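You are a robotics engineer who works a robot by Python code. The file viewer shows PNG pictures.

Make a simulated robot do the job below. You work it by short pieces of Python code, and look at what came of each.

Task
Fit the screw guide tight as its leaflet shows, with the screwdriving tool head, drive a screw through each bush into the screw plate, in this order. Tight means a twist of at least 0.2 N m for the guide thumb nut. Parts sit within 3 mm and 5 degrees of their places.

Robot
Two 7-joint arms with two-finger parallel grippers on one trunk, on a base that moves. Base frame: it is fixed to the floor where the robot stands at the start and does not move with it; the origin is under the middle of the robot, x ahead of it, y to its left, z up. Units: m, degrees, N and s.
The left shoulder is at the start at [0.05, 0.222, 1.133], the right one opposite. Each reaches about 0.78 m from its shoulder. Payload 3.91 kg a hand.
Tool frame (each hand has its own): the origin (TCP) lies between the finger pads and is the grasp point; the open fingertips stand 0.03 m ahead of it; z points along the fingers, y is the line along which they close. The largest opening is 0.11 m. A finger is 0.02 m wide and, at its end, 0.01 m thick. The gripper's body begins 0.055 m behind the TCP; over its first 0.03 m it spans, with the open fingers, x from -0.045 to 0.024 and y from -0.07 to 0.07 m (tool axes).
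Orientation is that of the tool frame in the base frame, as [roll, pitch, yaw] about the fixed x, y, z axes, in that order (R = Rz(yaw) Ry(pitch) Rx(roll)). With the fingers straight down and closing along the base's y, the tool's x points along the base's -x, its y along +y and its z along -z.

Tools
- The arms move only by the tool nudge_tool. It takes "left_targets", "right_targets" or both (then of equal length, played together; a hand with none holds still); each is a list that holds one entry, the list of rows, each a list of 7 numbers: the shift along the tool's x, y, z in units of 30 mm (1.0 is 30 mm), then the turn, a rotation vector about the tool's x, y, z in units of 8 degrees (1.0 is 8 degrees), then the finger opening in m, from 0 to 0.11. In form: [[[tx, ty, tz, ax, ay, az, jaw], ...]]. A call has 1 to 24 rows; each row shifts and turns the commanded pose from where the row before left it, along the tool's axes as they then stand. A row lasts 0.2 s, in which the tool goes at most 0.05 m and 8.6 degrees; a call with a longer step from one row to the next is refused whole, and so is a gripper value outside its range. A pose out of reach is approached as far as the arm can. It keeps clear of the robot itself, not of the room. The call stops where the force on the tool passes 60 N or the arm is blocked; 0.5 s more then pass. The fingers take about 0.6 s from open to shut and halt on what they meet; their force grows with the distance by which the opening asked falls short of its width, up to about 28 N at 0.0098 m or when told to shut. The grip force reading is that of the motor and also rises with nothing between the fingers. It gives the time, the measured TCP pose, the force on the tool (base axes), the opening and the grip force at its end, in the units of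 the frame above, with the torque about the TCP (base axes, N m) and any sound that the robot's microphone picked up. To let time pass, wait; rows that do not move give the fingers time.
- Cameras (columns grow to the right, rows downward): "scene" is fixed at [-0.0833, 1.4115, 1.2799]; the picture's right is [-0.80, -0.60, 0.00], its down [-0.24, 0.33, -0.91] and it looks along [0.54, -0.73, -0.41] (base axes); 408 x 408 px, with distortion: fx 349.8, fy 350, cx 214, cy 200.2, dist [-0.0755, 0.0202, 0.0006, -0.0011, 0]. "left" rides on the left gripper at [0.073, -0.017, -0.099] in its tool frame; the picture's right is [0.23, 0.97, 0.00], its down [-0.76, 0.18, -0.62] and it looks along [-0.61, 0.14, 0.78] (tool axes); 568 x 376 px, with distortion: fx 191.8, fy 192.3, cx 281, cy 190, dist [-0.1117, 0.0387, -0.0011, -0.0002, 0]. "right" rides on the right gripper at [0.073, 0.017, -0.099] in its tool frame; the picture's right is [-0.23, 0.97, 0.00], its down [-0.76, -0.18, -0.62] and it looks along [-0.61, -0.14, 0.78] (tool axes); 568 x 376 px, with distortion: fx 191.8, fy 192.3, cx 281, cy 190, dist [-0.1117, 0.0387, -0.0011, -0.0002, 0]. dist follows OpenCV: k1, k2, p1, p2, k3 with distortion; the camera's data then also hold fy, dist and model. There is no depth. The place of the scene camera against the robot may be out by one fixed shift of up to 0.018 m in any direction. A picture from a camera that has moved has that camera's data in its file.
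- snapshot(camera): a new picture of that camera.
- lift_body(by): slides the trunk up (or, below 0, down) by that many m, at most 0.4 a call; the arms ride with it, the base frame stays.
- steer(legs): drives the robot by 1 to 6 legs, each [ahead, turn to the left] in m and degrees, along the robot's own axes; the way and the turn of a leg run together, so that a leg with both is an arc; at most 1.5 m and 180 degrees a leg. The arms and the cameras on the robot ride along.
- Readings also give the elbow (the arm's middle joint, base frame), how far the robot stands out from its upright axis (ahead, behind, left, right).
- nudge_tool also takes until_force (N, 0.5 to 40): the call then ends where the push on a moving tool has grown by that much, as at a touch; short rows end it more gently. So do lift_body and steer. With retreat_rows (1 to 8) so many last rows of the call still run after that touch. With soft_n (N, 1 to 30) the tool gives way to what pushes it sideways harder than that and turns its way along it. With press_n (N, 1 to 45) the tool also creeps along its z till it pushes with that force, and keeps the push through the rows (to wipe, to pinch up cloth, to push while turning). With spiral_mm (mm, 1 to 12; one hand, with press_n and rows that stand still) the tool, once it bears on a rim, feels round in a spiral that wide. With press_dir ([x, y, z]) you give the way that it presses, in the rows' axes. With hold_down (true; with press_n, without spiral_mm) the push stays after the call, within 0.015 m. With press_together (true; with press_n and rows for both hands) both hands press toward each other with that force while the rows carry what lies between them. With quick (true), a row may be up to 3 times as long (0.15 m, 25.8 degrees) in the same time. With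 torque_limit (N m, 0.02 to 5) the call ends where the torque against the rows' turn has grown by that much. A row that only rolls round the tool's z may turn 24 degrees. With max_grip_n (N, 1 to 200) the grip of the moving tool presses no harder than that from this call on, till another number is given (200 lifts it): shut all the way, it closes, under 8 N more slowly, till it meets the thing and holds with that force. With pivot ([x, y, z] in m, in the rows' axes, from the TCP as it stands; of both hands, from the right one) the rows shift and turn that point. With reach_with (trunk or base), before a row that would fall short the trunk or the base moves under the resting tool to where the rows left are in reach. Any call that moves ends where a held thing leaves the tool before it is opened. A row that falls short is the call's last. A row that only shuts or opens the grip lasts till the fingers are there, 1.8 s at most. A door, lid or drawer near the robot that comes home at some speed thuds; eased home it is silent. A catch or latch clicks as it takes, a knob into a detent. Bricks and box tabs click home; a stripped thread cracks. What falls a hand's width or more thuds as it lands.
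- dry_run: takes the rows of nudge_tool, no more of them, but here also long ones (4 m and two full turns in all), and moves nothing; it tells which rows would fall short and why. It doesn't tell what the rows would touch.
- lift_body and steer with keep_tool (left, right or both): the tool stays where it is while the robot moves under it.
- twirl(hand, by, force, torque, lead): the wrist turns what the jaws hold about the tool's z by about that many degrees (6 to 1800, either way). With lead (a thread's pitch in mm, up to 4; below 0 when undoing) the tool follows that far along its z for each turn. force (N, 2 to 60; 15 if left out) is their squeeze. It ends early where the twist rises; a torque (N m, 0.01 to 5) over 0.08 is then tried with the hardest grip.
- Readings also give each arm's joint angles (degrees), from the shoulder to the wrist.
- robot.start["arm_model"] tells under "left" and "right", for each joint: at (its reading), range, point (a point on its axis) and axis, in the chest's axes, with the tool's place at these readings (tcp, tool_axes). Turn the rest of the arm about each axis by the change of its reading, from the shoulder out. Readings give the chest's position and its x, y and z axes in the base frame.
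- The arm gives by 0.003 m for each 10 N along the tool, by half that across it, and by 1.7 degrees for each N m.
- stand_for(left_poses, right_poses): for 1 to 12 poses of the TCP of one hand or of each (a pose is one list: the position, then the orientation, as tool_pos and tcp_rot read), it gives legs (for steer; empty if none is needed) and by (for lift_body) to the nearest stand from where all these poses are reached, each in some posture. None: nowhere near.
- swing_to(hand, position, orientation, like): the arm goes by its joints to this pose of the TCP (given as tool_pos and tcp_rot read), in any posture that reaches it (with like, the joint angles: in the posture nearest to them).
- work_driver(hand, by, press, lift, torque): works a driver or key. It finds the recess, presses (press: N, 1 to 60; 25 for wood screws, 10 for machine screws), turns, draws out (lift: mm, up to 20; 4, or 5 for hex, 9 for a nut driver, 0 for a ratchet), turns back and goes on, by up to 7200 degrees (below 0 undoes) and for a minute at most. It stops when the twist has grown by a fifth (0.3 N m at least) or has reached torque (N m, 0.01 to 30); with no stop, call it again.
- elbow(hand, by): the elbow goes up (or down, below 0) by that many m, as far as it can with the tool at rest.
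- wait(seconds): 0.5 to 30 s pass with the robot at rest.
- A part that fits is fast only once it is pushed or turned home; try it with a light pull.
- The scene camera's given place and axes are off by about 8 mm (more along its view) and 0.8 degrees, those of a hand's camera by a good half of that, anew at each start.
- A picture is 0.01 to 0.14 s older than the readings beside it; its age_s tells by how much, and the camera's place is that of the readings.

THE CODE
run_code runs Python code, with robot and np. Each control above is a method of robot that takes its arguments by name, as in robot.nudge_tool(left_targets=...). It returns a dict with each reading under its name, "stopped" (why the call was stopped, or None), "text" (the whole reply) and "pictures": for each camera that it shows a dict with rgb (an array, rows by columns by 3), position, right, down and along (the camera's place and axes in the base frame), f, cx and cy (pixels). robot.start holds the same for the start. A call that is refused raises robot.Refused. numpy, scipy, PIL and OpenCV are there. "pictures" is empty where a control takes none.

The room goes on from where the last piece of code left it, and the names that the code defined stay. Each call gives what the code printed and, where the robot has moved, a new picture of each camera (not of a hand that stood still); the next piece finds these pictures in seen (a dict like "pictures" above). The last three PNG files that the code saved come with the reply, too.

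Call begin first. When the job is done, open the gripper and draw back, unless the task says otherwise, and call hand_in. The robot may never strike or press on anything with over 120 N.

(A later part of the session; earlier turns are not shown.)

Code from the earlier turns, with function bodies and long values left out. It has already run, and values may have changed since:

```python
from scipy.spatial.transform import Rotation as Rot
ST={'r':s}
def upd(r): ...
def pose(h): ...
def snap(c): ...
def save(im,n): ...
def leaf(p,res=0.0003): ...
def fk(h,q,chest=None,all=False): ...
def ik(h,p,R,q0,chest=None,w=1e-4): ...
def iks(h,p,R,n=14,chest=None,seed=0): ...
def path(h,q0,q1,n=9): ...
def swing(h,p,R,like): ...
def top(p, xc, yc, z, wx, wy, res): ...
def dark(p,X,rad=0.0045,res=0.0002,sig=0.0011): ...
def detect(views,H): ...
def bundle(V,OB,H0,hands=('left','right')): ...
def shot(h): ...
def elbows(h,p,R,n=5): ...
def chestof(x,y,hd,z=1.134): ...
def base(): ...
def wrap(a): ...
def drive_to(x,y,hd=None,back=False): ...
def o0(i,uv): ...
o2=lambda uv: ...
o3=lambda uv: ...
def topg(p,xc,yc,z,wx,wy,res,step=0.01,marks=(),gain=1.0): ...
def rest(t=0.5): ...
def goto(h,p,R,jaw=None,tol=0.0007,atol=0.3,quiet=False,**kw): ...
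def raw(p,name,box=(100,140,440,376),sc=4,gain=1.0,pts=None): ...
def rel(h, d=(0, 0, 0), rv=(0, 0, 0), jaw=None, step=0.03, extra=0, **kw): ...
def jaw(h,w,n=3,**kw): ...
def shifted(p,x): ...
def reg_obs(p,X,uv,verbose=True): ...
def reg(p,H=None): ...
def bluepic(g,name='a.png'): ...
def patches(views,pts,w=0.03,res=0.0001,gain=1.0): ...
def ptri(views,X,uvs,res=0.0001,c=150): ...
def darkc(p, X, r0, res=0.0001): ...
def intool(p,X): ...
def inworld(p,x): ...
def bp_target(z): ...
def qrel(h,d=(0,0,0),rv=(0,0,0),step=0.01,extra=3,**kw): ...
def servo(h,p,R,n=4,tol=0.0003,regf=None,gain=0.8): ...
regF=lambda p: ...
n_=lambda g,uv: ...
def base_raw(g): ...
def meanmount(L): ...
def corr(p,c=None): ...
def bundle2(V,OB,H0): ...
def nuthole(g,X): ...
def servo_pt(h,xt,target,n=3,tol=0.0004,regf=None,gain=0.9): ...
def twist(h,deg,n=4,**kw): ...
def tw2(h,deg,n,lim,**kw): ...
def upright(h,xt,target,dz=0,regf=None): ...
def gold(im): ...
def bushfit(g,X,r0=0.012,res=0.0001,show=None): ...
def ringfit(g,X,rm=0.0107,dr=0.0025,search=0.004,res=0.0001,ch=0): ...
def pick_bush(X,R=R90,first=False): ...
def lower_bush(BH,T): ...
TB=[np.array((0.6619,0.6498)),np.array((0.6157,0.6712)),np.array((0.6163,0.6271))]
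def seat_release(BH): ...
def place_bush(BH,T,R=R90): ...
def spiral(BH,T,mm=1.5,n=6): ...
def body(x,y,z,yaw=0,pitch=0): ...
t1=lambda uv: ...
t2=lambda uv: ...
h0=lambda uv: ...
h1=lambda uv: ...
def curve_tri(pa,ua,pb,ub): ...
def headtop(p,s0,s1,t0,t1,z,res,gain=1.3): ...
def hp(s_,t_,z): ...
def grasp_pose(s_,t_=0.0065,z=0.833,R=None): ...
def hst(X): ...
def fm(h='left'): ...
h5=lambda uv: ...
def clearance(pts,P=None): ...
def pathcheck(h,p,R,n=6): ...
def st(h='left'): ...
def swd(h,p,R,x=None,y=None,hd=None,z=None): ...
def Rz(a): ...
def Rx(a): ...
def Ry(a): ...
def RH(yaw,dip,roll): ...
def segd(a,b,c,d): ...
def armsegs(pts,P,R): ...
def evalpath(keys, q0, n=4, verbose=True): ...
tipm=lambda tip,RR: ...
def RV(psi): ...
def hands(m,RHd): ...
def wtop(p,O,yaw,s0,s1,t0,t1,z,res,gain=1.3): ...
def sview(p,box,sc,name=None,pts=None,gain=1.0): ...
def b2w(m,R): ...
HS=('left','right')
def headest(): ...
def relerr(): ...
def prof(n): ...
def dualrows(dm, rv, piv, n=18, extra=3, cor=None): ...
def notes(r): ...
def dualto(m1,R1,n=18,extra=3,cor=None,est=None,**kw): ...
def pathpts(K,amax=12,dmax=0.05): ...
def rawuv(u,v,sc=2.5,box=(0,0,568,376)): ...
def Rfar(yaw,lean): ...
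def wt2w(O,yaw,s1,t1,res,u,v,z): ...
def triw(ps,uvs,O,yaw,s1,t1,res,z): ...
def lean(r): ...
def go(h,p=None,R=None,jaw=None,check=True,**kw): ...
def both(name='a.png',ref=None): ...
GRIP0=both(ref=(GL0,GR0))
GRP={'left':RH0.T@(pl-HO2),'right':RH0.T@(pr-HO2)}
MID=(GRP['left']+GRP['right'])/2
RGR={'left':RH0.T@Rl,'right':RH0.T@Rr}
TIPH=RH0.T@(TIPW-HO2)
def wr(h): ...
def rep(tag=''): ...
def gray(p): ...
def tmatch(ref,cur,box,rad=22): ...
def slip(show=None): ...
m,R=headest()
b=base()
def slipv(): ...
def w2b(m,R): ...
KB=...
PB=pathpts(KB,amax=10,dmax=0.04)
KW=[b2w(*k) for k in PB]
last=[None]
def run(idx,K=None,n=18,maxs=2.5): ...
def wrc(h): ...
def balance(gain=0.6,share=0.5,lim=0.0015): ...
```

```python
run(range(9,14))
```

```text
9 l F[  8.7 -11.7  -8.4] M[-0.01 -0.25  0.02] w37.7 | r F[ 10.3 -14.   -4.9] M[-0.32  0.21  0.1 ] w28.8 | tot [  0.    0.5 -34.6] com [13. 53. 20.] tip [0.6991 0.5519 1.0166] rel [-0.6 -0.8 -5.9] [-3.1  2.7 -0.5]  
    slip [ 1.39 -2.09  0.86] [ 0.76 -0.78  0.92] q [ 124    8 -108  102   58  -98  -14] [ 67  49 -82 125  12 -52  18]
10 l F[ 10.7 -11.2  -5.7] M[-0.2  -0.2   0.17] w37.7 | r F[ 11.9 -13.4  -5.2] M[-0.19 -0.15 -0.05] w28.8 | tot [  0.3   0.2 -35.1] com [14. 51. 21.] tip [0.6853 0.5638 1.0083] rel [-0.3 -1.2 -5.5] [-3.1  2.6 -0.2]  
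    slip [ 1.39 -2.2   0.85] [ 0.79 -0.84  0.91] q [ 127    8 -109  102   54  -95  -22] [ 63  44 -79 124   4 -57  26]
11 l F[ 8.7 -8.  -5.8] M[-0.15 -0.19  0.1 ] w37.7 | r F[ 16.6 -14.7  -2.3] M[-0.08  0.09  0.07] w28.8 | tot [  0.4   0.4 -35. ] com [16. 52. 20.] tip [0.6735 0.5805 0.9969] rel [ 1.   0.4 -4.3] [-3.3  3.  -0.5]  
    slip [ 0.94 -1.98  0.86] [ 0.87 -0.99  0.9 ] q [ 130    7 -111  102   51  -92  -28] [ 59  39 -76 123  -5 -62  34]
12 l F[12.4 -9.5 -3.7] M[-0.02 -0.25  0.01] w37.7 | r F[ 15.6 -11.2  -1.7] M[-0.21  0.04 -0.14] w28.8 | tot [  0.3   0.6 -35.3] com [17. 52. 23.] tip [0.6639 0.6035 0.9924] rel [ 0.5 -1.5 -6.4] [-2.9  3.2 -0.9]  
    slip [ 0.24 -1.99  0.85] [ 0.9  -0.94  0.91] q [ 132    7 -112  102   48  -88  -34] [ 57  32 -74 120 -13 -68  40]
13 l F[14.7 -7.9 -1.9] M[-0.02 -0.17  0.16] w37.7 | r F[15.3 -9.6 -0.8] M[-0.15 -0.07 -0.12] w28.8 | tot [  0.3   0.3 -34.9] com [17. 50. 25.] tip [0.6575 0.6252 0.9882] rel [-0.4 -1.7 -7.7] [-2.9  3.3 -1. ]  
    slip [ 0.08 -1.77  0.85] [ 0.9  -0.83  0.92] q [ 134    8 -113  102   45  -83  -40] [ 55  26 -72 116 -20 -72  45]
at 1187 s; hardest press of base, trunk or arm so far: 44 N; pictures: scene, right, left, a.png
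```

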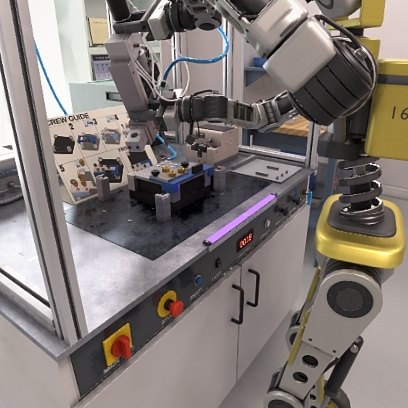

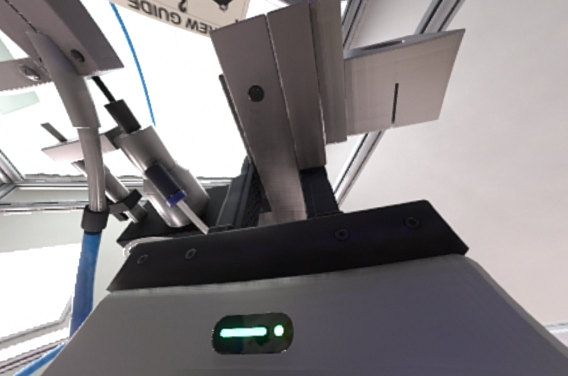

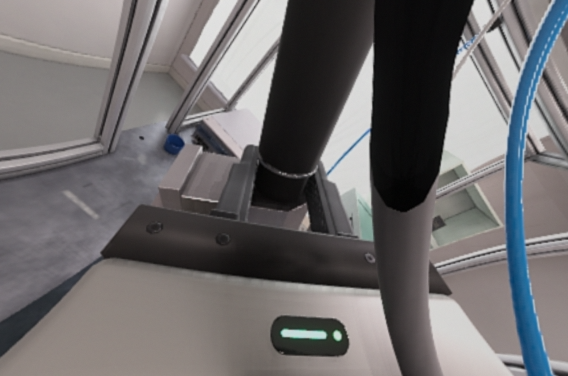

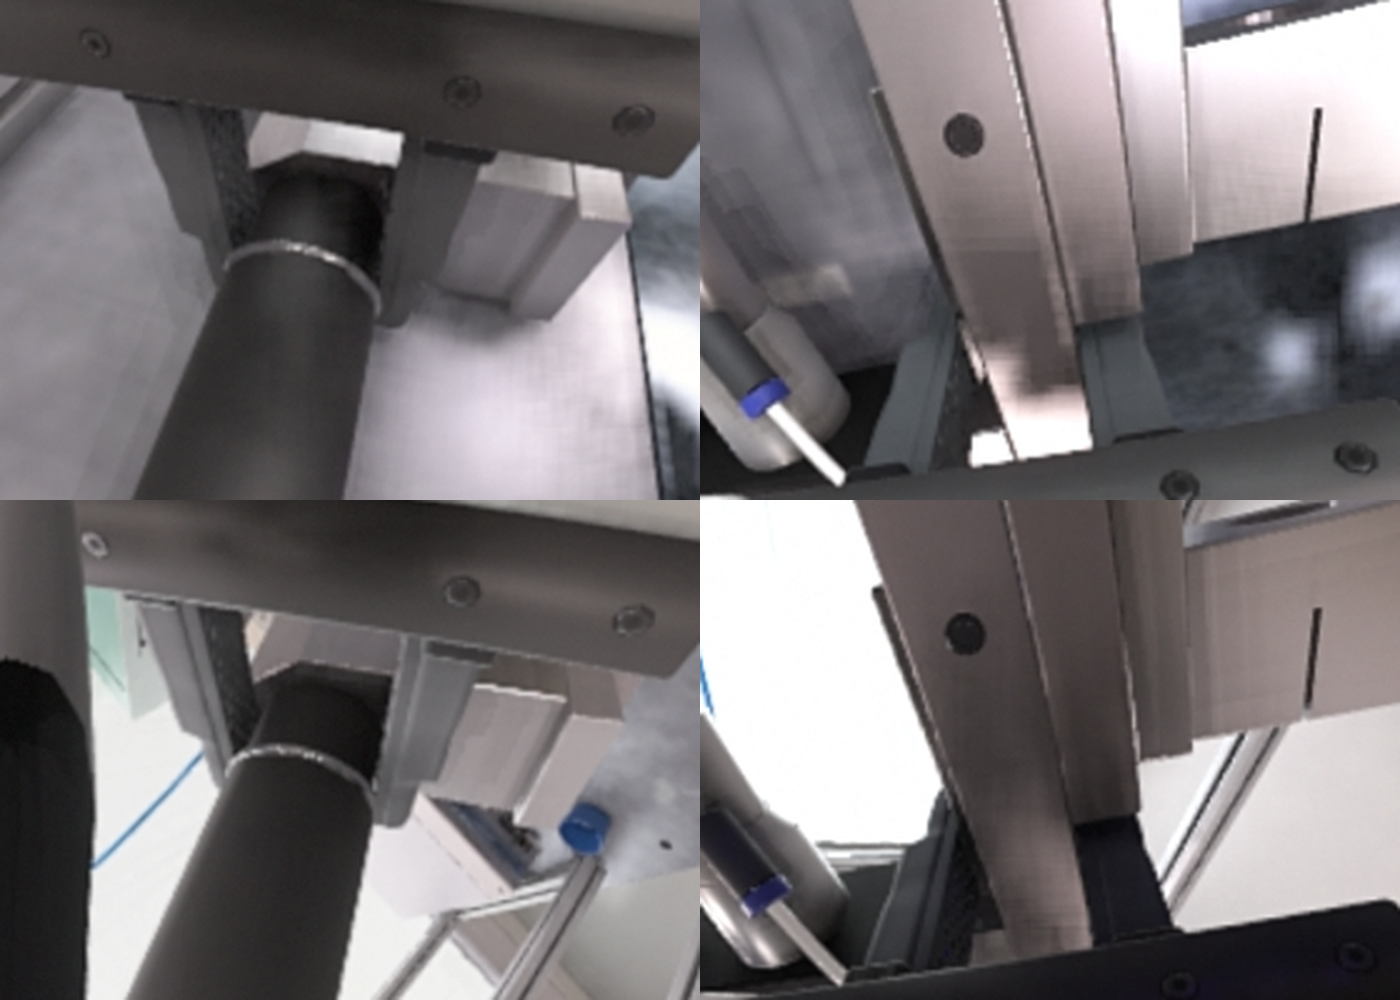

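```python
run(range(14,18))
sp=snap('scene');m,R=headest()
sview(sp,(80,0,300,220),5,'b.png',pts=[m+R@(TIPH-MID)]+[(x,y,0.92) for x,y in TB]);
```

```text
14 l F[14.7 -5.1 -1.1] M[-0.08 -0.12 -0.04] w37.7 | r F[17.8 -7.7 -0.7] M[-0.08 -0.23 -0.07] w28.8 | tot [  0.3  -0.4 -34.9] com [18. 53. 24.] tip [0.6495 0.6623 0.9801] rel [-0.5 -1.6 -6.7] [-3.1  3.3 -0.7]  
    slip [ 0.18 -1.77  0.85] [ 0.91 -0.84  0.92] q [ 137    6 -114   99   46  -79  -49] [ 55  21 -69 113 -22 -74  49]
15 l F[13.8 -1.6 -1.4] M[-0.04 -0.15  0.02] w37.7 | r F[20.1 -7.2  0.5] M[-0.01 -0.17  0.05] w28.8 | tot [  0.2  -0.2 -35. ] com [18. 52. 21.] tip [0.6414 0.6985 0.9783] rel [ 1.  -1.7 -6.7] [-2.9  3.4 -0.5]  
    slip [ 0.83 -1.22  0.86] [ 0.71 -0.57  0.88] q [ 138    5 -114   98   46  -76  -57] [ 55  15 -68 110 -25 -77  54]
16 l F[13.5  0.1 -1.3] M[ 0.06 -0.17 -0.14] w37.7 | r F[21.5 -4.9  1.2] M[ 0.04  0.03 -0.01] w28.8 | tot [ -0.1   0.1 -35.3] com [18. 55. 26.] tip [0.6381 0.7378 0.9792] rel [ 2.1 -1.3 -5.7] [-3.   3.1 -0.4]  
    slip [ 0.73 -1.25  0.84] [ 0.36 -0.36  0.94] q [ 140    4 -115   95   47  -72  -64] [ 56  10 -66 105 -27 -78  59]
17 l F[16.8  2.8  0.2] M[ 0.01 -0.28 -0.1 ] w37.7 | r F[18.  -2.7 -0.2] M[ 0.03 -0.18  0.21] w28.8 | tot [  0.    0.  -34.7] com [17. 58. 25.] tip [0.6322 0.7805 0.9871] rel [ 2.2 -1.3 -5.3] [-3.   3.6 -0.4]  
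    slip [-0.54 -1.2   0.86] [ 0.31 -0.4   0.94] q [ 141    3 -116   93   48  -68  -74] [ 56   3 -63 100 -30 -80  63]
at 1205 s; hardest press of base, trunk or arm so far: 44 N; pictures: scene, right, left, a.png, b.png
```

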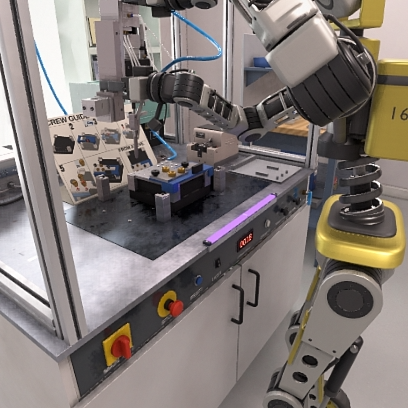

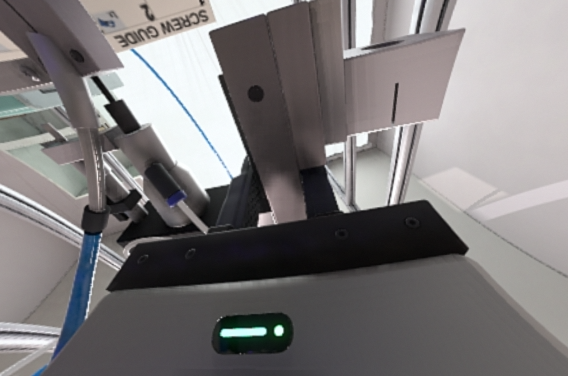

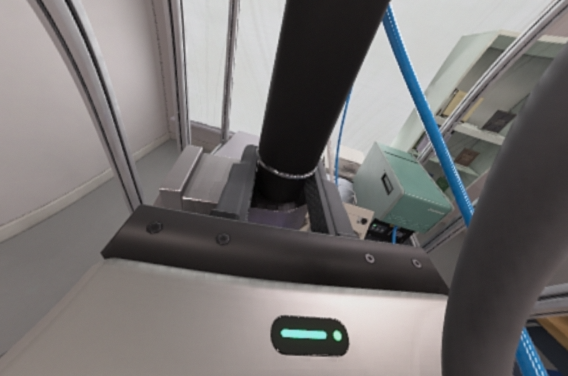

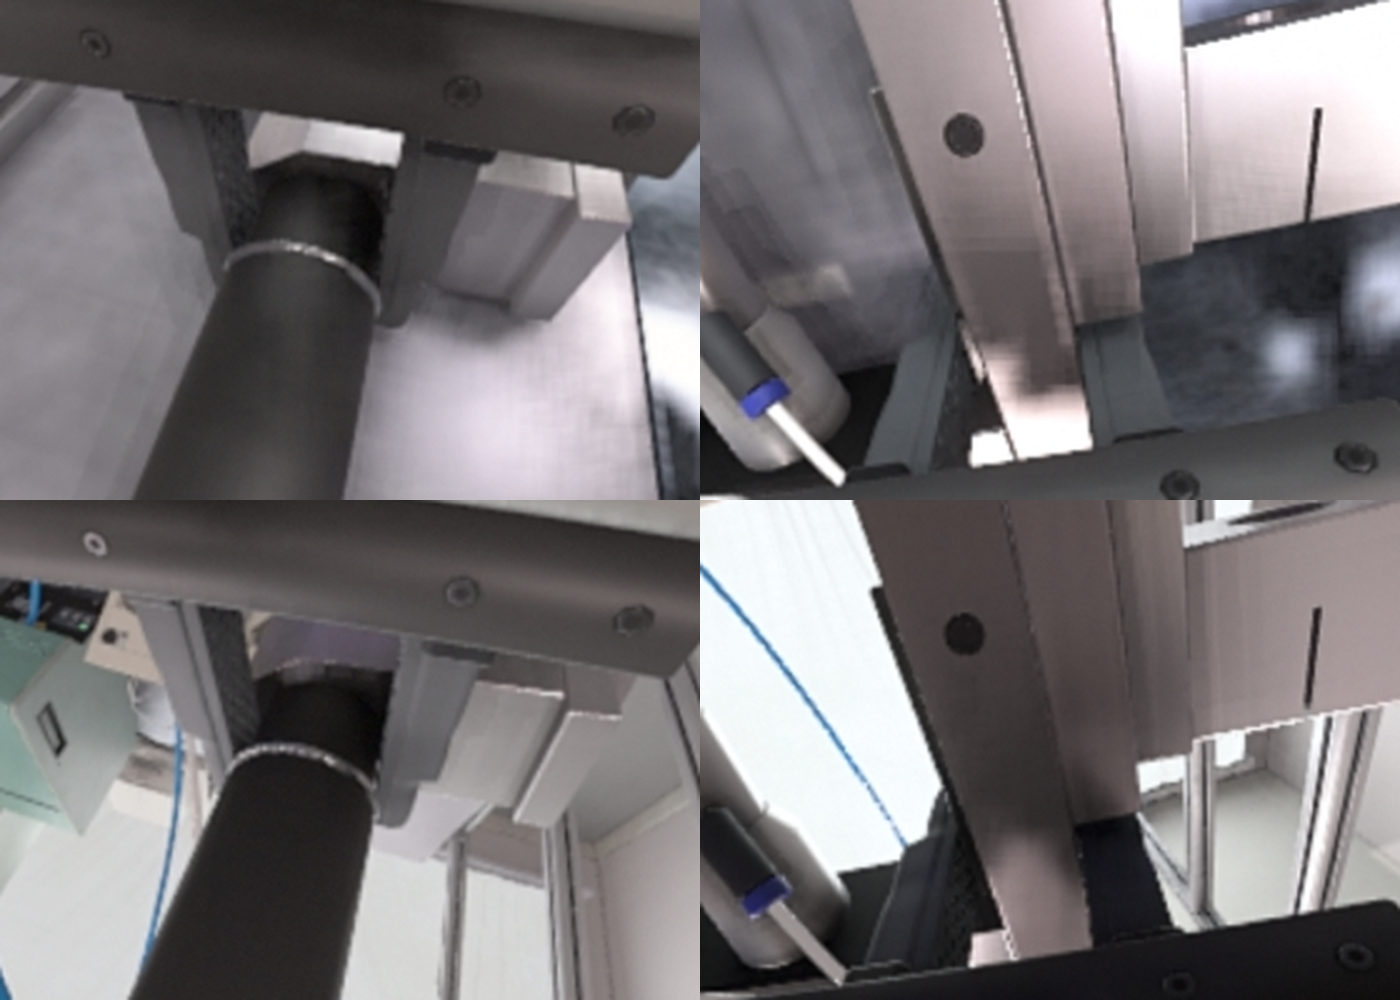

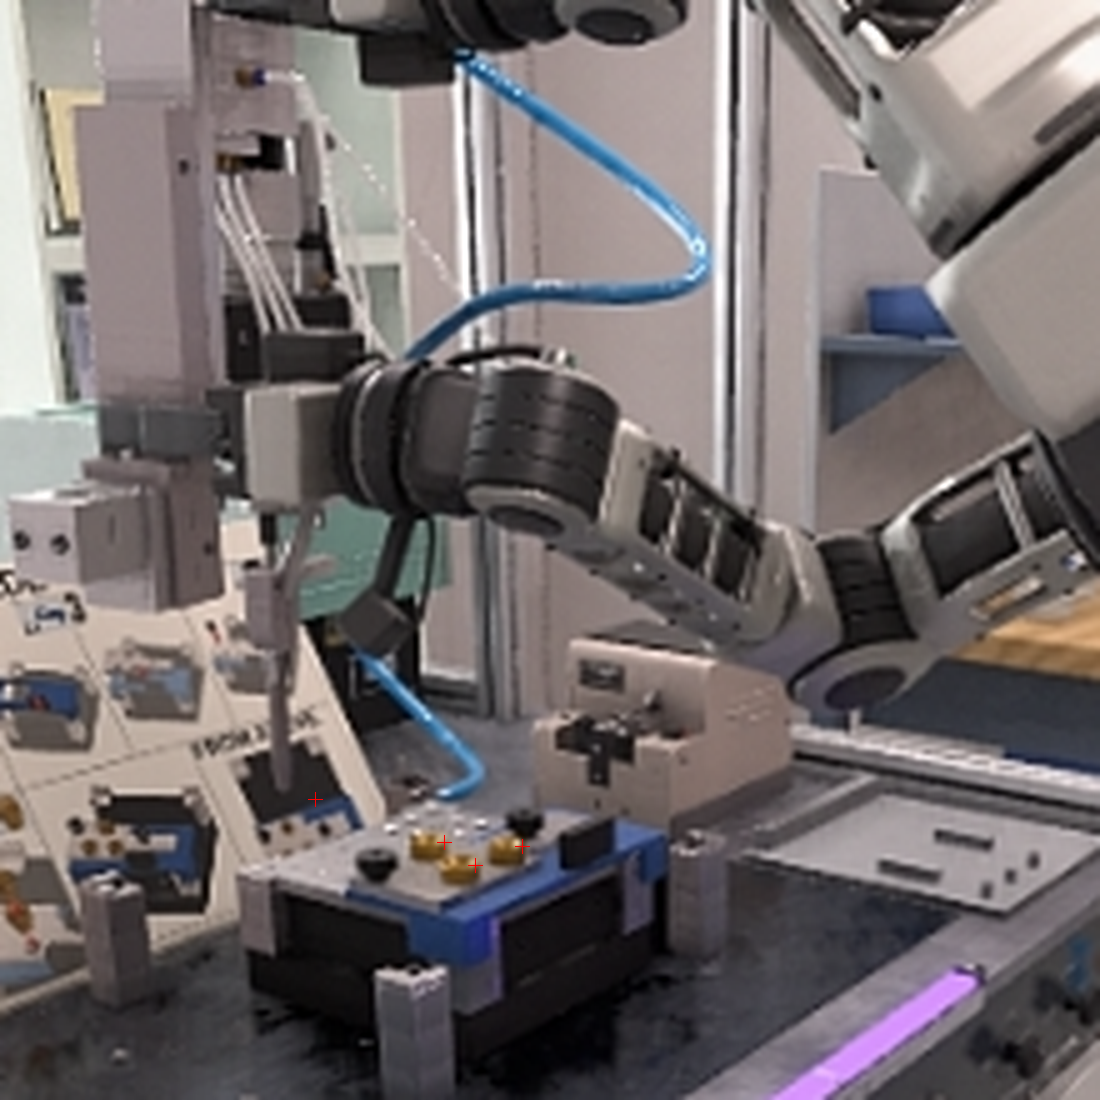

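```python
GRP0={h:GRP[h].copy() for h in HS};RGR0={h:RGR[h].copy() for h in HS}
def rhead():
    p,R=pose('right');Rh=R@RGR0['right'].T;return p-Rh@GRP0['right'],Rh
def reref():
    global MID
    o,Rh=rhead();p,R=pose('left');GRP['left']=Rh.T@(p-o);RGR['left']=Rh.T@R;MID=(GRP['left']+GRP['right'])/2
    print('left grip in head frame',(GRP['left']*1e3).round(1),np.degrees(Rot.from_matrix(RGR['left']@RGR0['left'].T).as_rotvec()).round(1))
def tipw():
    m,R=headest();return m+R@(TIPH-MID)
def tipr():
    o,R=rhead();return o+R@TIPH
reref();print(tipw(),headest()[1][:,0])
r=upd(robot.steer(legs=[[0,-13]],until_force=20));print(base())
r=upd(robot.wait(seconds=0.8));rep('e');print(*slipv()[:2]);reref();print(tipw(),headest()[1][:,0],ST['r']['left_joint angles'],ST['r']['right_joint angles'])
sp=snap('scene');sview(sp,(120,110,220,200),10,'b.png',pts=[tipw()]+[(x,y,0.92) for x,y in TB]);
```

```text
left grip in head frame [-80.6  88.5  38.2] [ 3.  -3.6  0.4]
[0.643  0.7847 0.9863] [ 0.0294  0.0121 -0.9995]
[0.0696, 0.7033, -0.6]
e l F[18.5  1.5  0. ] M[ 0.05 -0.22  0.04] w37.7 | r F[16.7 -0.9  0.5] M[-0.08 -0.23 -0.09] w28.8 | tot [  0.5  -0.5 -35.2] com [15. 57. 24.] tip [0.6457 0.6543 0.9854] rel [ 0.4  2.3 -2.7] [0.1 0.5 0.2]  
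[-0.38 -0.98  0.86] [ 0.44 -0.53  0.91]
left grip in head frame [-80.9  86.5  40. ] [ 2.9 -4.1  0.2]
[0.648  0.6529 0.9854] [ 0.0331  0.0035 -0.9994] [141.3, 3.3, -115.7, 92.9, 48.7, -67.9, -73.8] [56.1, 3.2, -62.8, 100.2, -29.9, -79.8, 63.5]
at 1209 s; hardest press of base, trunk or arm so far: 44 N; pictures: scene, right, left, b.png
```

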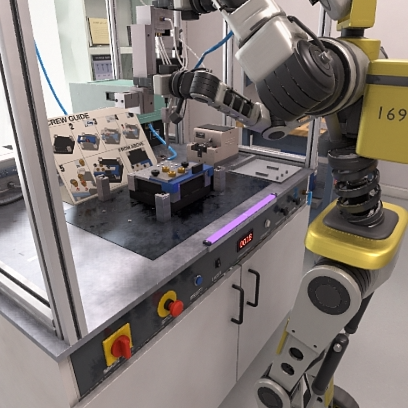

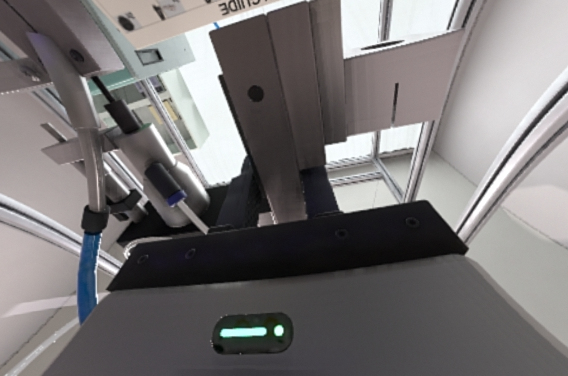

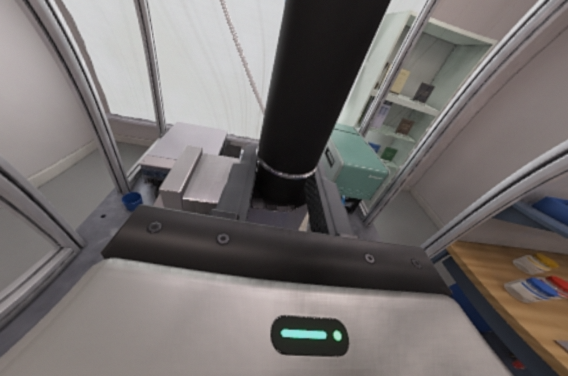

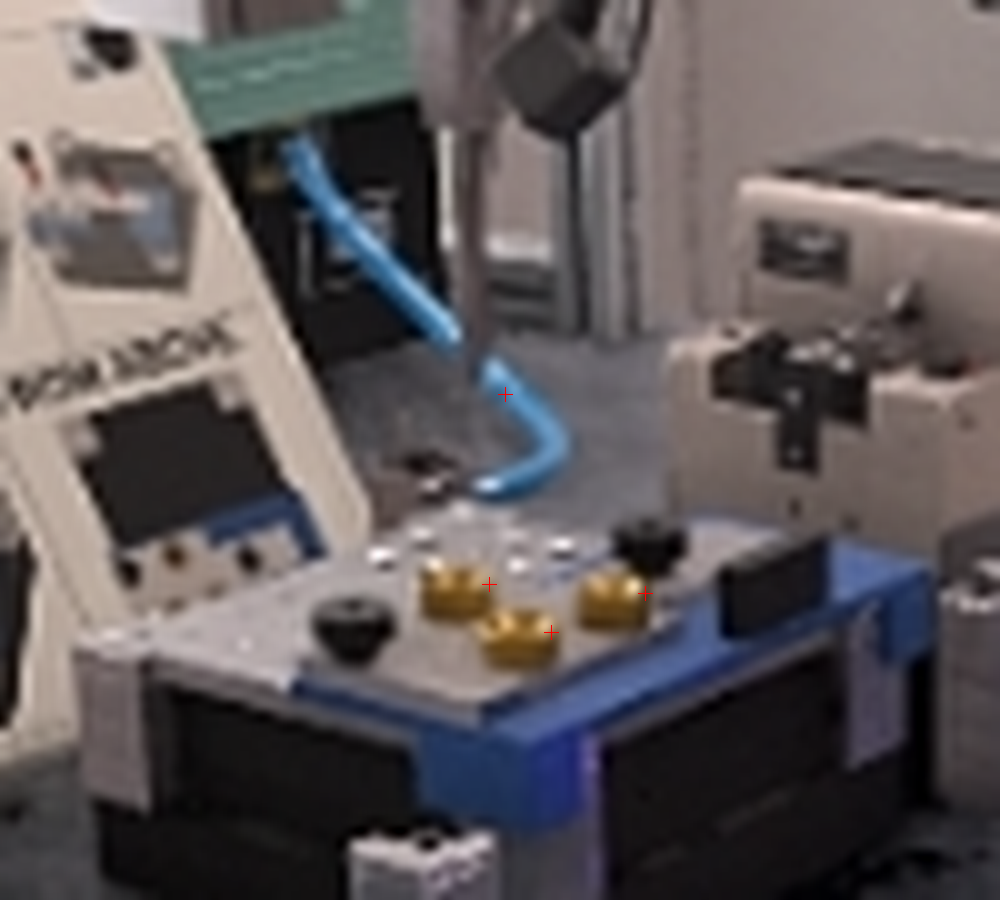

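```python
GRP['left']=np.array([-0.0807,0.0875,0.0391]);MID=(GRP['left']+GRP['right'])/2
def tipto(tip,psi=None,n=12,extra=4,bal=0.7,rot=True,**kw):
    m,R=headest();t0=m+R@(TIPH-MID)
    if rot:
        s=R[:,0];a=np.cross(s,[0,0,-1.]);rv=a*np.arcsin(np.linalg.norm(a))/(np.linalg.norm(a)+1e-12)
    else: rv=np.zeros(3)
    r=upd(robot.nudge_tool(**dualrows(np.array(tip)-t0,rv,t0,n,extra,balance(bal) if bal else None),**kw));return r
def tipby(d,n=3,extra=4,bal=0,rv=(0,0,0),**kw):
    return upd(robot.nudge_tool(**dualrows(np.array(d,float),np.radians(rv),tipw(),n,extra,balance(bal) if bal else None),**kw))
def wrench():
    m,R=headest();Ft=np.zeros(3);Mt=np.zeros(3)
    for h in HS:
        F,M=wr(h);Ft+=F;Mt+=M+np.cross(pose(h)[0]-m,F)
    return Ft,Mt,R
r=tipto((*TB[0],0.955),n=16);rep('a')
r=tipto((*TB[0],0.937),n=10);rep('b');print(*slipv()[:2],headest()[1][:,0],tipr())
def sc(name='b.png',box=(145,135,200,190),k=16,pts=None):
    sp=snap('scene');sview(sp,box,k,name,pts=pts,gain=1.3);return sp
SP1=sc()
```

```text
a l F[18.7 -0.7 -0.1] M[ 0.   -0.4  -0.13] w37.7 | r F[16.4  0.3  0.1] M[ 0.   -0.11 -0.27] w28.8 | tot [  0.1   0.4 -35.2] com [15. 58. 23.] tip [0.6622 0.6504 0.9542] rel [ 0.6 -1.8 -1. ] [-0.3 -0.  -0.3]  
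b l F[18.1  0.8 -0.9] M[ 0.02 -0.31 -0.07] w37.7 | r F[16.4 -0.8  0.8] M[ 0.04 -0.05  0.01] w28.8 | tot [  0.1  -0.  -34.5] com [15. 55. 23.] tip [0.6614 0.6495 0.9373] rel [ 0.  -0.9  0.7] [-0.2 -0.  -0.4]  
[-0.53 -0.78  0.85] [ 0.6  -0.92  0.87] [-0.0014 -0.0014 -1.    ] [0.6611 0.6507 0.937 ]
at 1217 s; hardest press of base, trunk or arm so far: 44 N; pictures: scene, right, left, b.png
```

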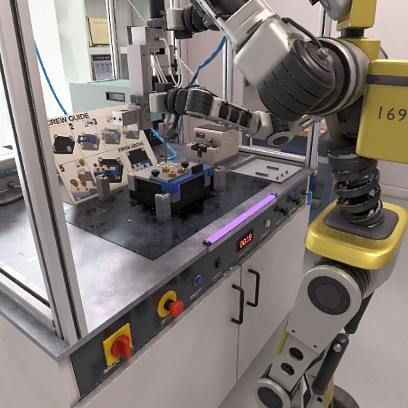

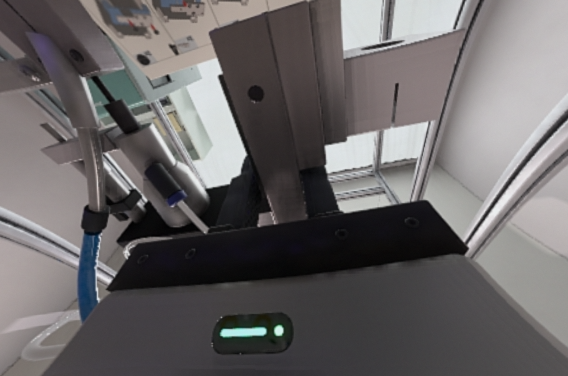

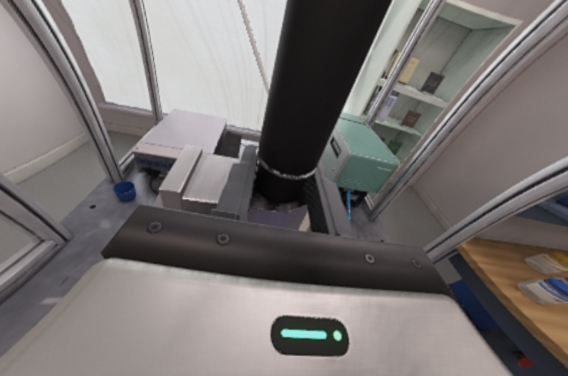

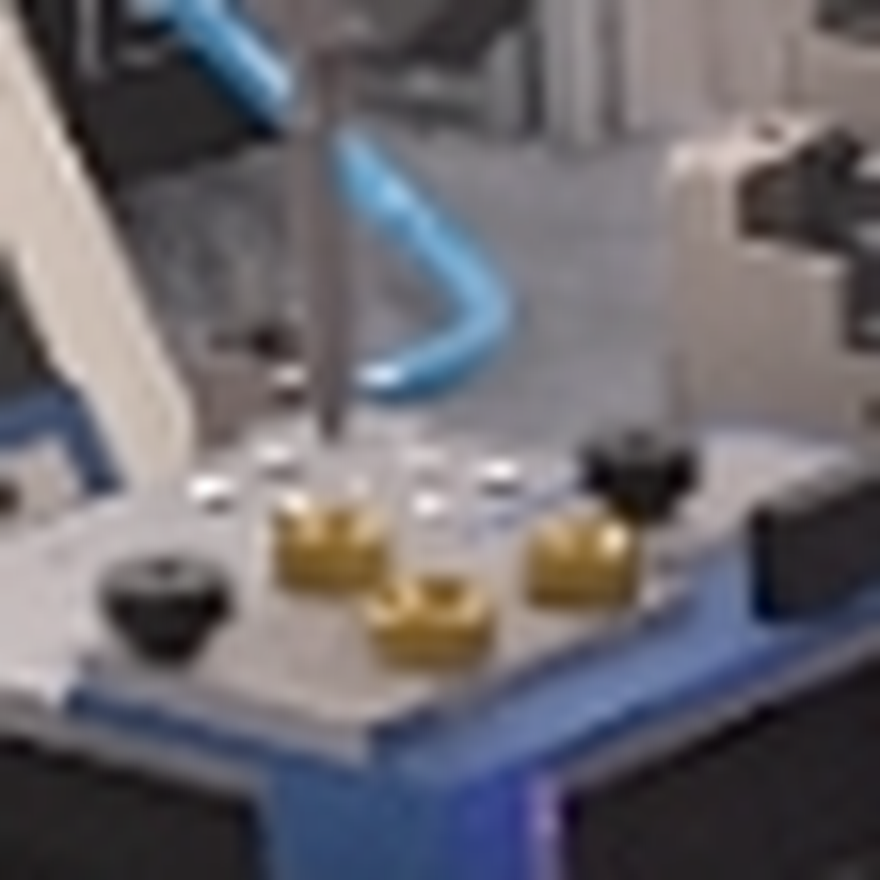

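```python
W0=[]
def zero(k=2):
    W0.clear()
    for i in range(k):
        r=upd(robot.wait(seconds=0.6));F,M,R=wrench();W0.append(np.r_[F,M])
def tipF():
    F,M,R=wrench();w=np.r_[F,M]-np.mean(W0,axis=0);r=R@(TIPH-MID)
    K=np.array([[0,-r[2],r[1]],[r[2],0,-r[0]],[-r[1],r[0],0]])
    A=np.vstack([np.eye(3)/0.4,K[:2]/0.07]);b=np.r_[w[:3]/0.4,w[3:5]/0.07]
    f=np.linalg.lstsq(A,b,rcond=None)[0];return f,w[5]-(K@f)[2]
def trep(tag=''):
    f,tz=tipF();r=ST['r']
    print(tag,'t',r['t'],'tip',tipw().round(4),'Ftip',f.round(1),'Tz %.2f'%tz,'Fz l/r',wr('left')[0][2].round(1),wr('right')[0][2].round(1),'w',r['left_grip_width'],r['right_grip_width'],r['stopped'] or '',notes(r) or '');return f
zero(3)
r=tipby((0,0,-0.011),n=8);f=trep()
for i in range(14):
    if np.linalg.norm(f)>1.6 or tipw()[2]<0.8995: break
    r=tipby((0,0,-0.002),n=3);f=trep(i)
SP2=sc()
```

```text
t 1221.0 tip [0.6608 0.6499 0.9262] Ftip [-0.2  0.1  0. ] Tz 0.09 Fz l/r -21.5 -13.4 w 0.0377 0.0288  
0 t 1222.5 tip [0.6597 0.6499 0.9243] Ftip [-0.   0.  -0.5] Tz -0.01 Fz l/r -21.4 -14.0 w 0.0377 0.0288  
1 t 1224.0 tip [0.6609 0.6511 0.9215] Ftip [-0.   0.   0.2] Tz 0.08 Fz l/r -21.3 -13.5 w 0.0377 0.0288  
2 t 1225.5 tip [0.6607 0.6497 0.9203] Ftip [-0.1 -0.1  0. ] Tz 0.05 Fz l/r -21.2 -13.7 w 0.0377 0.0288  
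3 t 1227.0 tip [0.6606 0.6494 0.9188] Ftip [ 0.2 -0.  -0.4] Tz 0.00 Fz l/r -20.0 -15.4 w 0.0377 0.0288  
4 t 1228.5 tip [0.6609 0.6503 0.9156] Ftip [ 0.2 -0.1  0.8] Tz 0.04 Fz l/r -19.4 -14.8 w 0.0377 0.0288  
5 t 1230.0 tip [0.6618 0.6495 0.9142] Ftip [ 0.6 -0.5  1.8] Tz 0.05 Fz l/r -19.6 -13.6 w 0.0377 0.0288
at 1230 s; hardest press of base, trunk or arm so far: 44 N; pictures: scene, right, left, b.png
```

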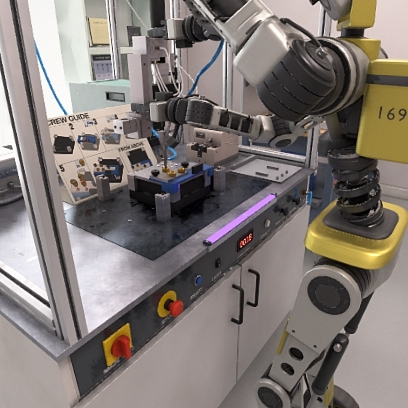

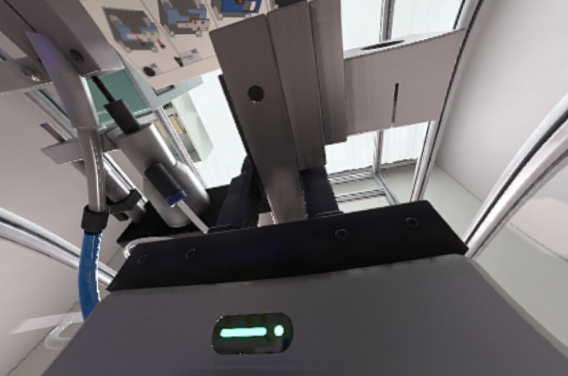

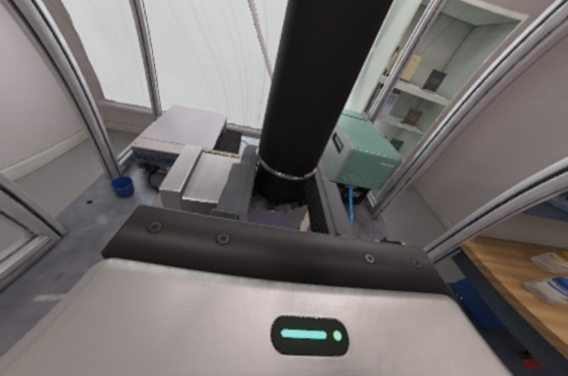

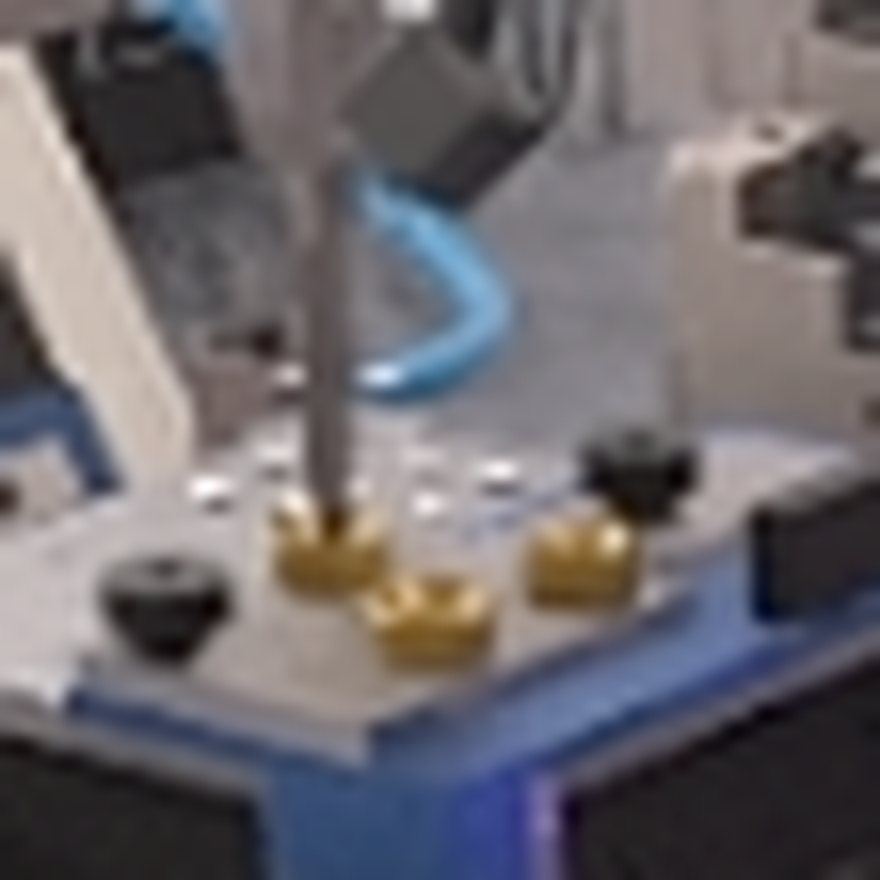

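```python
def descend(zmin,fz=3.5,step=0.002,nmax=25):
    f,_=tipF()
    for i in range(nmax):
        lat=f[:2]*max(0,np.linalg.norm(f[:2])-0.25)/(np.linalg.norm(f[:2])+1e-9)
        d=np.clip(lat*0.0014,-0.0012,0.0012)
        if tipw()[2]<zmin: print('zmin');break
        if f[2]>fz and np.linalg.norm(f[:2])<0.2*f[2]+0.3: print('axial');break
        if f[2]>10: print('hard');break
        dz=-step if f[2]<1.2 else (-step/2 if f[2]<fz else 0)
        if tipw()[2]<0.897: dz=max(dz,-0.001)
        r=tipby((d[0],d[1],dz),n=3,bal=0.5);f=trep(i)
        if r['stopped'] or notes(r): break
descend(0.884)
SP3=sc();print(*slipv()[:2])
```

```text
0 t 1231.5 tip [0.6621 0.6489 0.9123] Ftip [ 0.3 -0.6  0.2] Tz 0.02 Fz l/r -19.7 -15.0 w 0.0377 0.0288  
1 t 1233.0 tip [0.6621 0.6484 0.9113] Ftip [ 0.1 -0.2  0.2] Tz 0.09 Fz l/r -18.9 -15.8 w 0.0377 0.0288  
2 t 1234.5 tip [0.6624 0.6487 0.9094] Ftip [ 1.1 -0.7  0.6] Tz 0.03 Fz l/r -17.0 -17.4 w 0.0377 0.0288  
3 t 1236.0 tip [0.6635 0.6495 0.9073] Ftip [ 0.5 -0.7  0.2] Tz -0.02 Fz l/r -19.2 -15.6 w 0.0377 0.0288  
4 t 1237.5 tip [0.6645 0.6466 0.9051] Ftip [-0.4  0.  -0.2] Tz 0.05 Fz l/r -18.5 -16.6 w 0.0377 0.0288  
5 t 1239.0 tip [0.6645 0.6474 0.9025] Ftip [-0.   0.1 -0. ] Tz 0.01 Fz l/r -18.8 -16.2 w 0.0377 0.0288  
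6 t 1240.9 tip [0.6627 0.6483 0.9017] Ftip [ 0.1 -0.1  0.2] Tz 0.07 Fz l/r -17.8 -16.9 w 0.0377 0.0288  
7 t 1242.3 tip [0.6626 0.6473 0.8978] Ftip [ 0.2 -0.1  0.3] Tz 0.00 Fz l/r -18.8 -15.9 w 0.0377 0.0288  
8 t 1243.8 tip [0.6641 0.6472 0.8957] Ftip [ 0.1 -0.4  0.2] Tz -0.02 Fz l/r -17.7 -17.0 w 0.0377 0.0288  
9 t 1245.3 tip [0.6635 0.6477 0.8946] Ftip [-0.3 -0.3 -0.1] Tz 0.03 Fz l/r -18.8 -16.2 w 0.0377 0.0288  
10 t 1246.8 tip [0.6629 0.6462 0.894 ] Ftip [ 0.4 -0.3  0.1] Tz 0.04 Fz l/r -19.3 -15.5 w 0.0377 0.0288  
11 t 1248.3 tip [0.6627 0.6482 0.8931] Ftip [0.6 0.2 0.3] Tz 0.03 Fz l/r -17.3 -17.3 w 0.0377 0.0288  
12 t 1249.8 tip [0.6635 0.6477 0.8933] Ftip [ 0.  -0.1  0.2] Tz 0.02 Fz l/r -17.6 -17.1 w 0.0377 0.0288  
13 t 1251.3 tip [0.6635 0.6478 0.8922] Ftip [-0.   0.2  0.4] Tz -0.01 Fz l/r -17.3 -17.2 w 0.0377 0.0288  
14 t 1252.8 tip [0.6628 0.6475 0.8917] Ftip [-0.1  0.4  0.2] Tz 0.04 Fz l/r -17.5 -17.2 w 0.0377 0.0288  
15 t 1254.3 tip [0.664  0.6481 0.8898] Ftip [-0.   0.   0.2] Tz 0.05 Fz l/r -17.6 -17.2 w 0.0377 0.0288  
16 t 1255.8 tip [0.6636 0.6476 0.8893] Ftip [-0.3 -0.2 -0.1] Tz 0.07 Fz l/r -16.8 -18.2 w 0.0377 0.0288  
17 t 1257.4 tip [0.6639 0.648  0.8883] Ftip [ 0.1  0.4 -0.1] Tz 0.02 Fz l/r -17.9 -17.1 w 0.0377 0.0288  
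18 t 1258.9 tip [0.6639 0.6488 0.8866] Ftip [ 0.1  0.1 -0.3] Tz 0.04 Fz l/r -17.3 -17.9 w 0.0377 0.0288  
19 t 1260.4 tip [0.6637 0.6486 0.8864] Ftip [-0.  -1.  -0.5] Tz 0.07 Fz l/r -17.5 -17.9 w 0.0377 0.0288  
20 t 1261.9 tip [0.6637 0.6481 0.8861] Ftip [0.6 0.3 6. ] Tz 0.02 Fz l/r -12.8 -16.1 w 0.0377 0.0288  
axial
[-0.96  0.11  0.82] [ 0.45 -0.49  0.9 ]
at 1262 s; hardest press of base, trunk or arm so far: 44 N; pictures: scene, right, left, b.png
```

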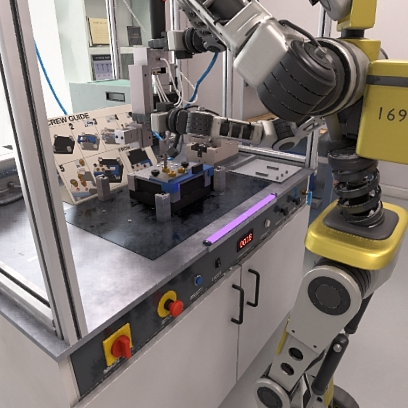

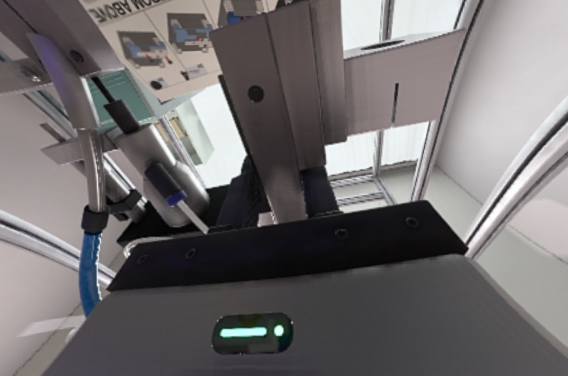

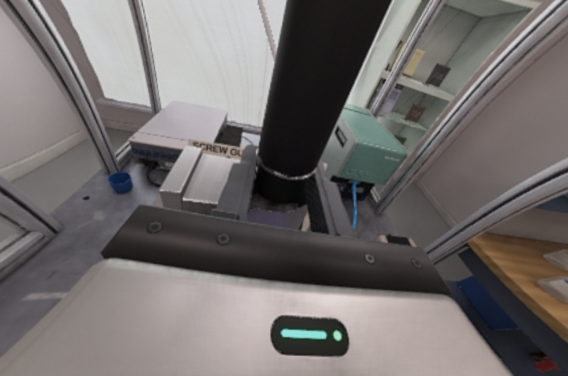

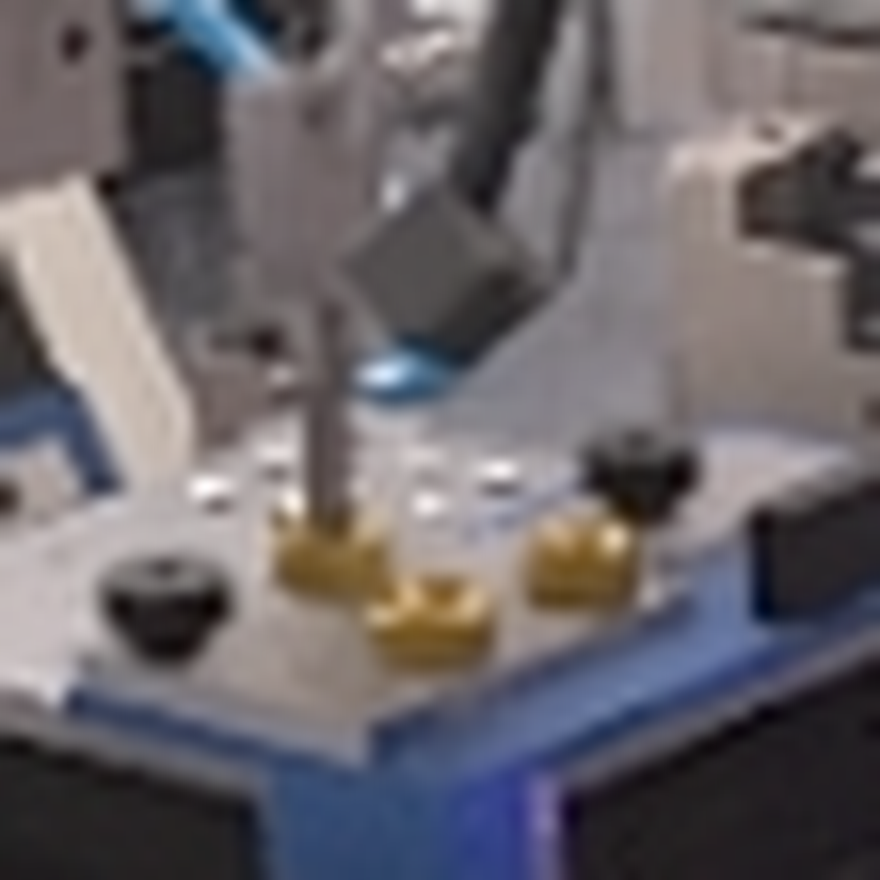

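```python
def counter(sp,k=10): return sview(sp,(230,226,262,254),k)
CT=[counter(SP3)]
for i in range(6):
    r=tipby((0,0,-0.0006),n=2,extra=6);f=trep(i);CT.append(counter(snap('scene')))
    if notes(r) or r['stopped'] or f[2]>24 or abs(tipF()[1])>0.25: break
save(np.hstack(CT),'a.png');print(*slipv()[:2])
```

```text
0 t 1263.6 tip [0.663  0.6484 0.8859] Ftip [1.2 0.9 5.9] Tz 0.05 Fz l/r -12.2 -16.8 w 0.0377 0.0288  
1 t 1265.3 tip [0.6635 0.6488 0.8859] Ftip [1.1 1.2 6.2] Tz 0.04 Fz l/r -12.9 -15.9 w 0.0377 0.0288  
2 t 1267.0 tip [0.6641 0.6485 0.8852] Ftip [0.8 0.5 6.7] Tz 0.02 Fz l/r -12.6 -15.6 w 0.0377 0.0288  
3 t 1268.7 tip [0.6638 0.6478 0.8843] Ftip [0.5 1.1 7. ] Tz 0.06 Fz l/r -13.0 -14.9 w 0.0377 0.0288  
4 t 1270.4 tip [0.663  0.6482 0.8838] Ftip [0.3 1.1 7.3] Tz 0.02 Fz l/r -12.6 -15.0 w 0.0377 0.0288  
5 t 1272.1 tip [0.6632 0.6486 0.8834] Ftip [0.2 0.8 7.4] Tz -0.00 Fz l/r -13.5 -14.0 w 0.0377 0.0288  
[-1.09  0.31  0.79] [ 0.53 -0.55  0.88]
at 1272 s; hardest press of base, trunk or arm so far: 44 N; pictures: scene, right, left
```

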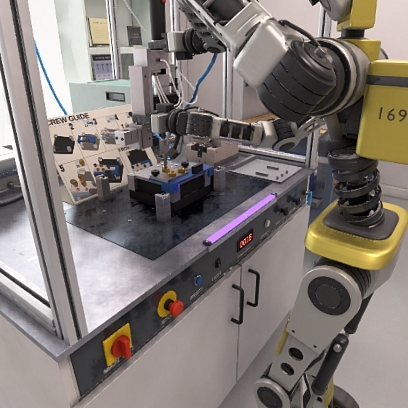

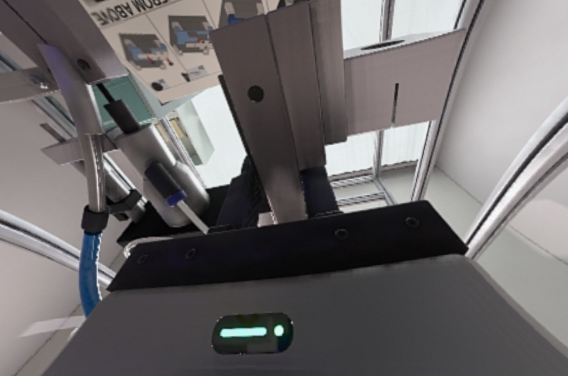

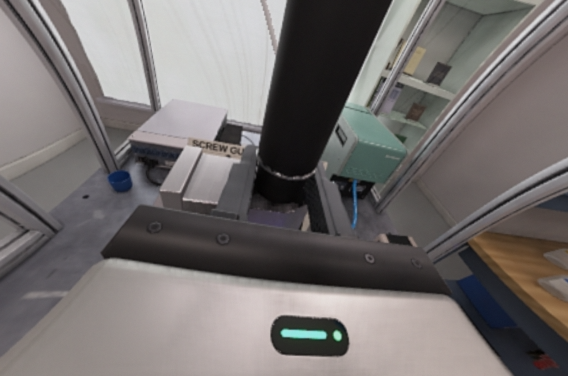

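```python
NP=[shot('right')]
def feed(nmax=12,step=0.0015,fmax=22):
    f,_=tipF()
    for i in range(nmax):
        lat=f[:2]*max(0,np.linalg.norm(f[:2])-1.0)/(np.linalg.norm(f[:2])+1e-9);d=np.clip(lat*0.0008,-0.0005,0.0005)
        r=tipby((d[0],d[1],-step),n=3,extra=4,bal=0.4);f=trep(i)
        if notes(r) or r['stopped'] or f[2]>fmax or abs(tipF()[1])>0.25: break
feed(10)
NP.append(shot('right'));sp=snap('scene')
save(np.hstack([sview(p,(0,0,220,240),3,gain=1.5) for p in (GRIP0[1],NP[0],NP[1])]),'a.png');save(counter(sp),'b.png');print(*slipv()[:2])
```

```text
0 t 1273.6 tip [0.6633 0.6486 0.8822] Ftip [0.4 1.4 8.1] Tz 0.07 Fz l/r -14.0 -12.8 w 0.0377 0.0288  
1 t 1275.1 tip [0.6633 0.6478 0.8796] Ftip [ 0.7 -0.2  9.1] Tz 0.03 Fz l/r -14.4 -11.4 w 0.0377 0.0288  
2 t 1276.6 tip [0.6634 0.6485 0.8792] Ftip [0.7 0.9 9.8] Tz 0.06 Fz l/r -14.6 -10.6 w 0.0377 0.0288  
3 t 1278.1 tip [0.6625 0.6485 0.8775] Ftip [ 0.4  1.3 11. ] Tz 0.07 Fz l/r -13.8 -10.1 w 0.0377 0.0288  
4 t 1279.6 tip [0.6636 0.6484 0.8762] Ftip [ 0.9  1.2 11.3] Tz 0.03 Fz l/r -13.7 -10.0 w 0.0377 0.0288  
5 t 1281.1 tip [0.6644 0.649  0.8752] Ftip [-0.7 -0.1 12.6] Tz 0.05 Fz l/r -12.0 -10.3 w 0.0377 0.0288  
6 t 1282.6 tip [0.6631 0.6485 0.8737] Ftip [-0.6  0.1 13.4] Tz 0.06 Fz l/r -9.2 -12.3 w 0.0377 0.0288  
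7 t 1284.1 tip [0.6646 0.6488 0.8723] Ftip [-0.4 -0.5 15.1] Tz 0.03 Fz l/r -8.9 -10.8 w 0.0377 0.0288  
8 t 1285.6 tip [0.6644 0.6474 0.8729] Ftip [-0.2  0.7 23.5] Tz 0.00 Fz l/r -7.2 -4.2 w 0.0377 0.0288  
[-1.43  0.34  0.82] [ 0.44 -0.64  0.89]
at 1286 s; hardest press of base, trunk or arm so far: 44 N; pictures: scene, right, left, a.png, b.png
```

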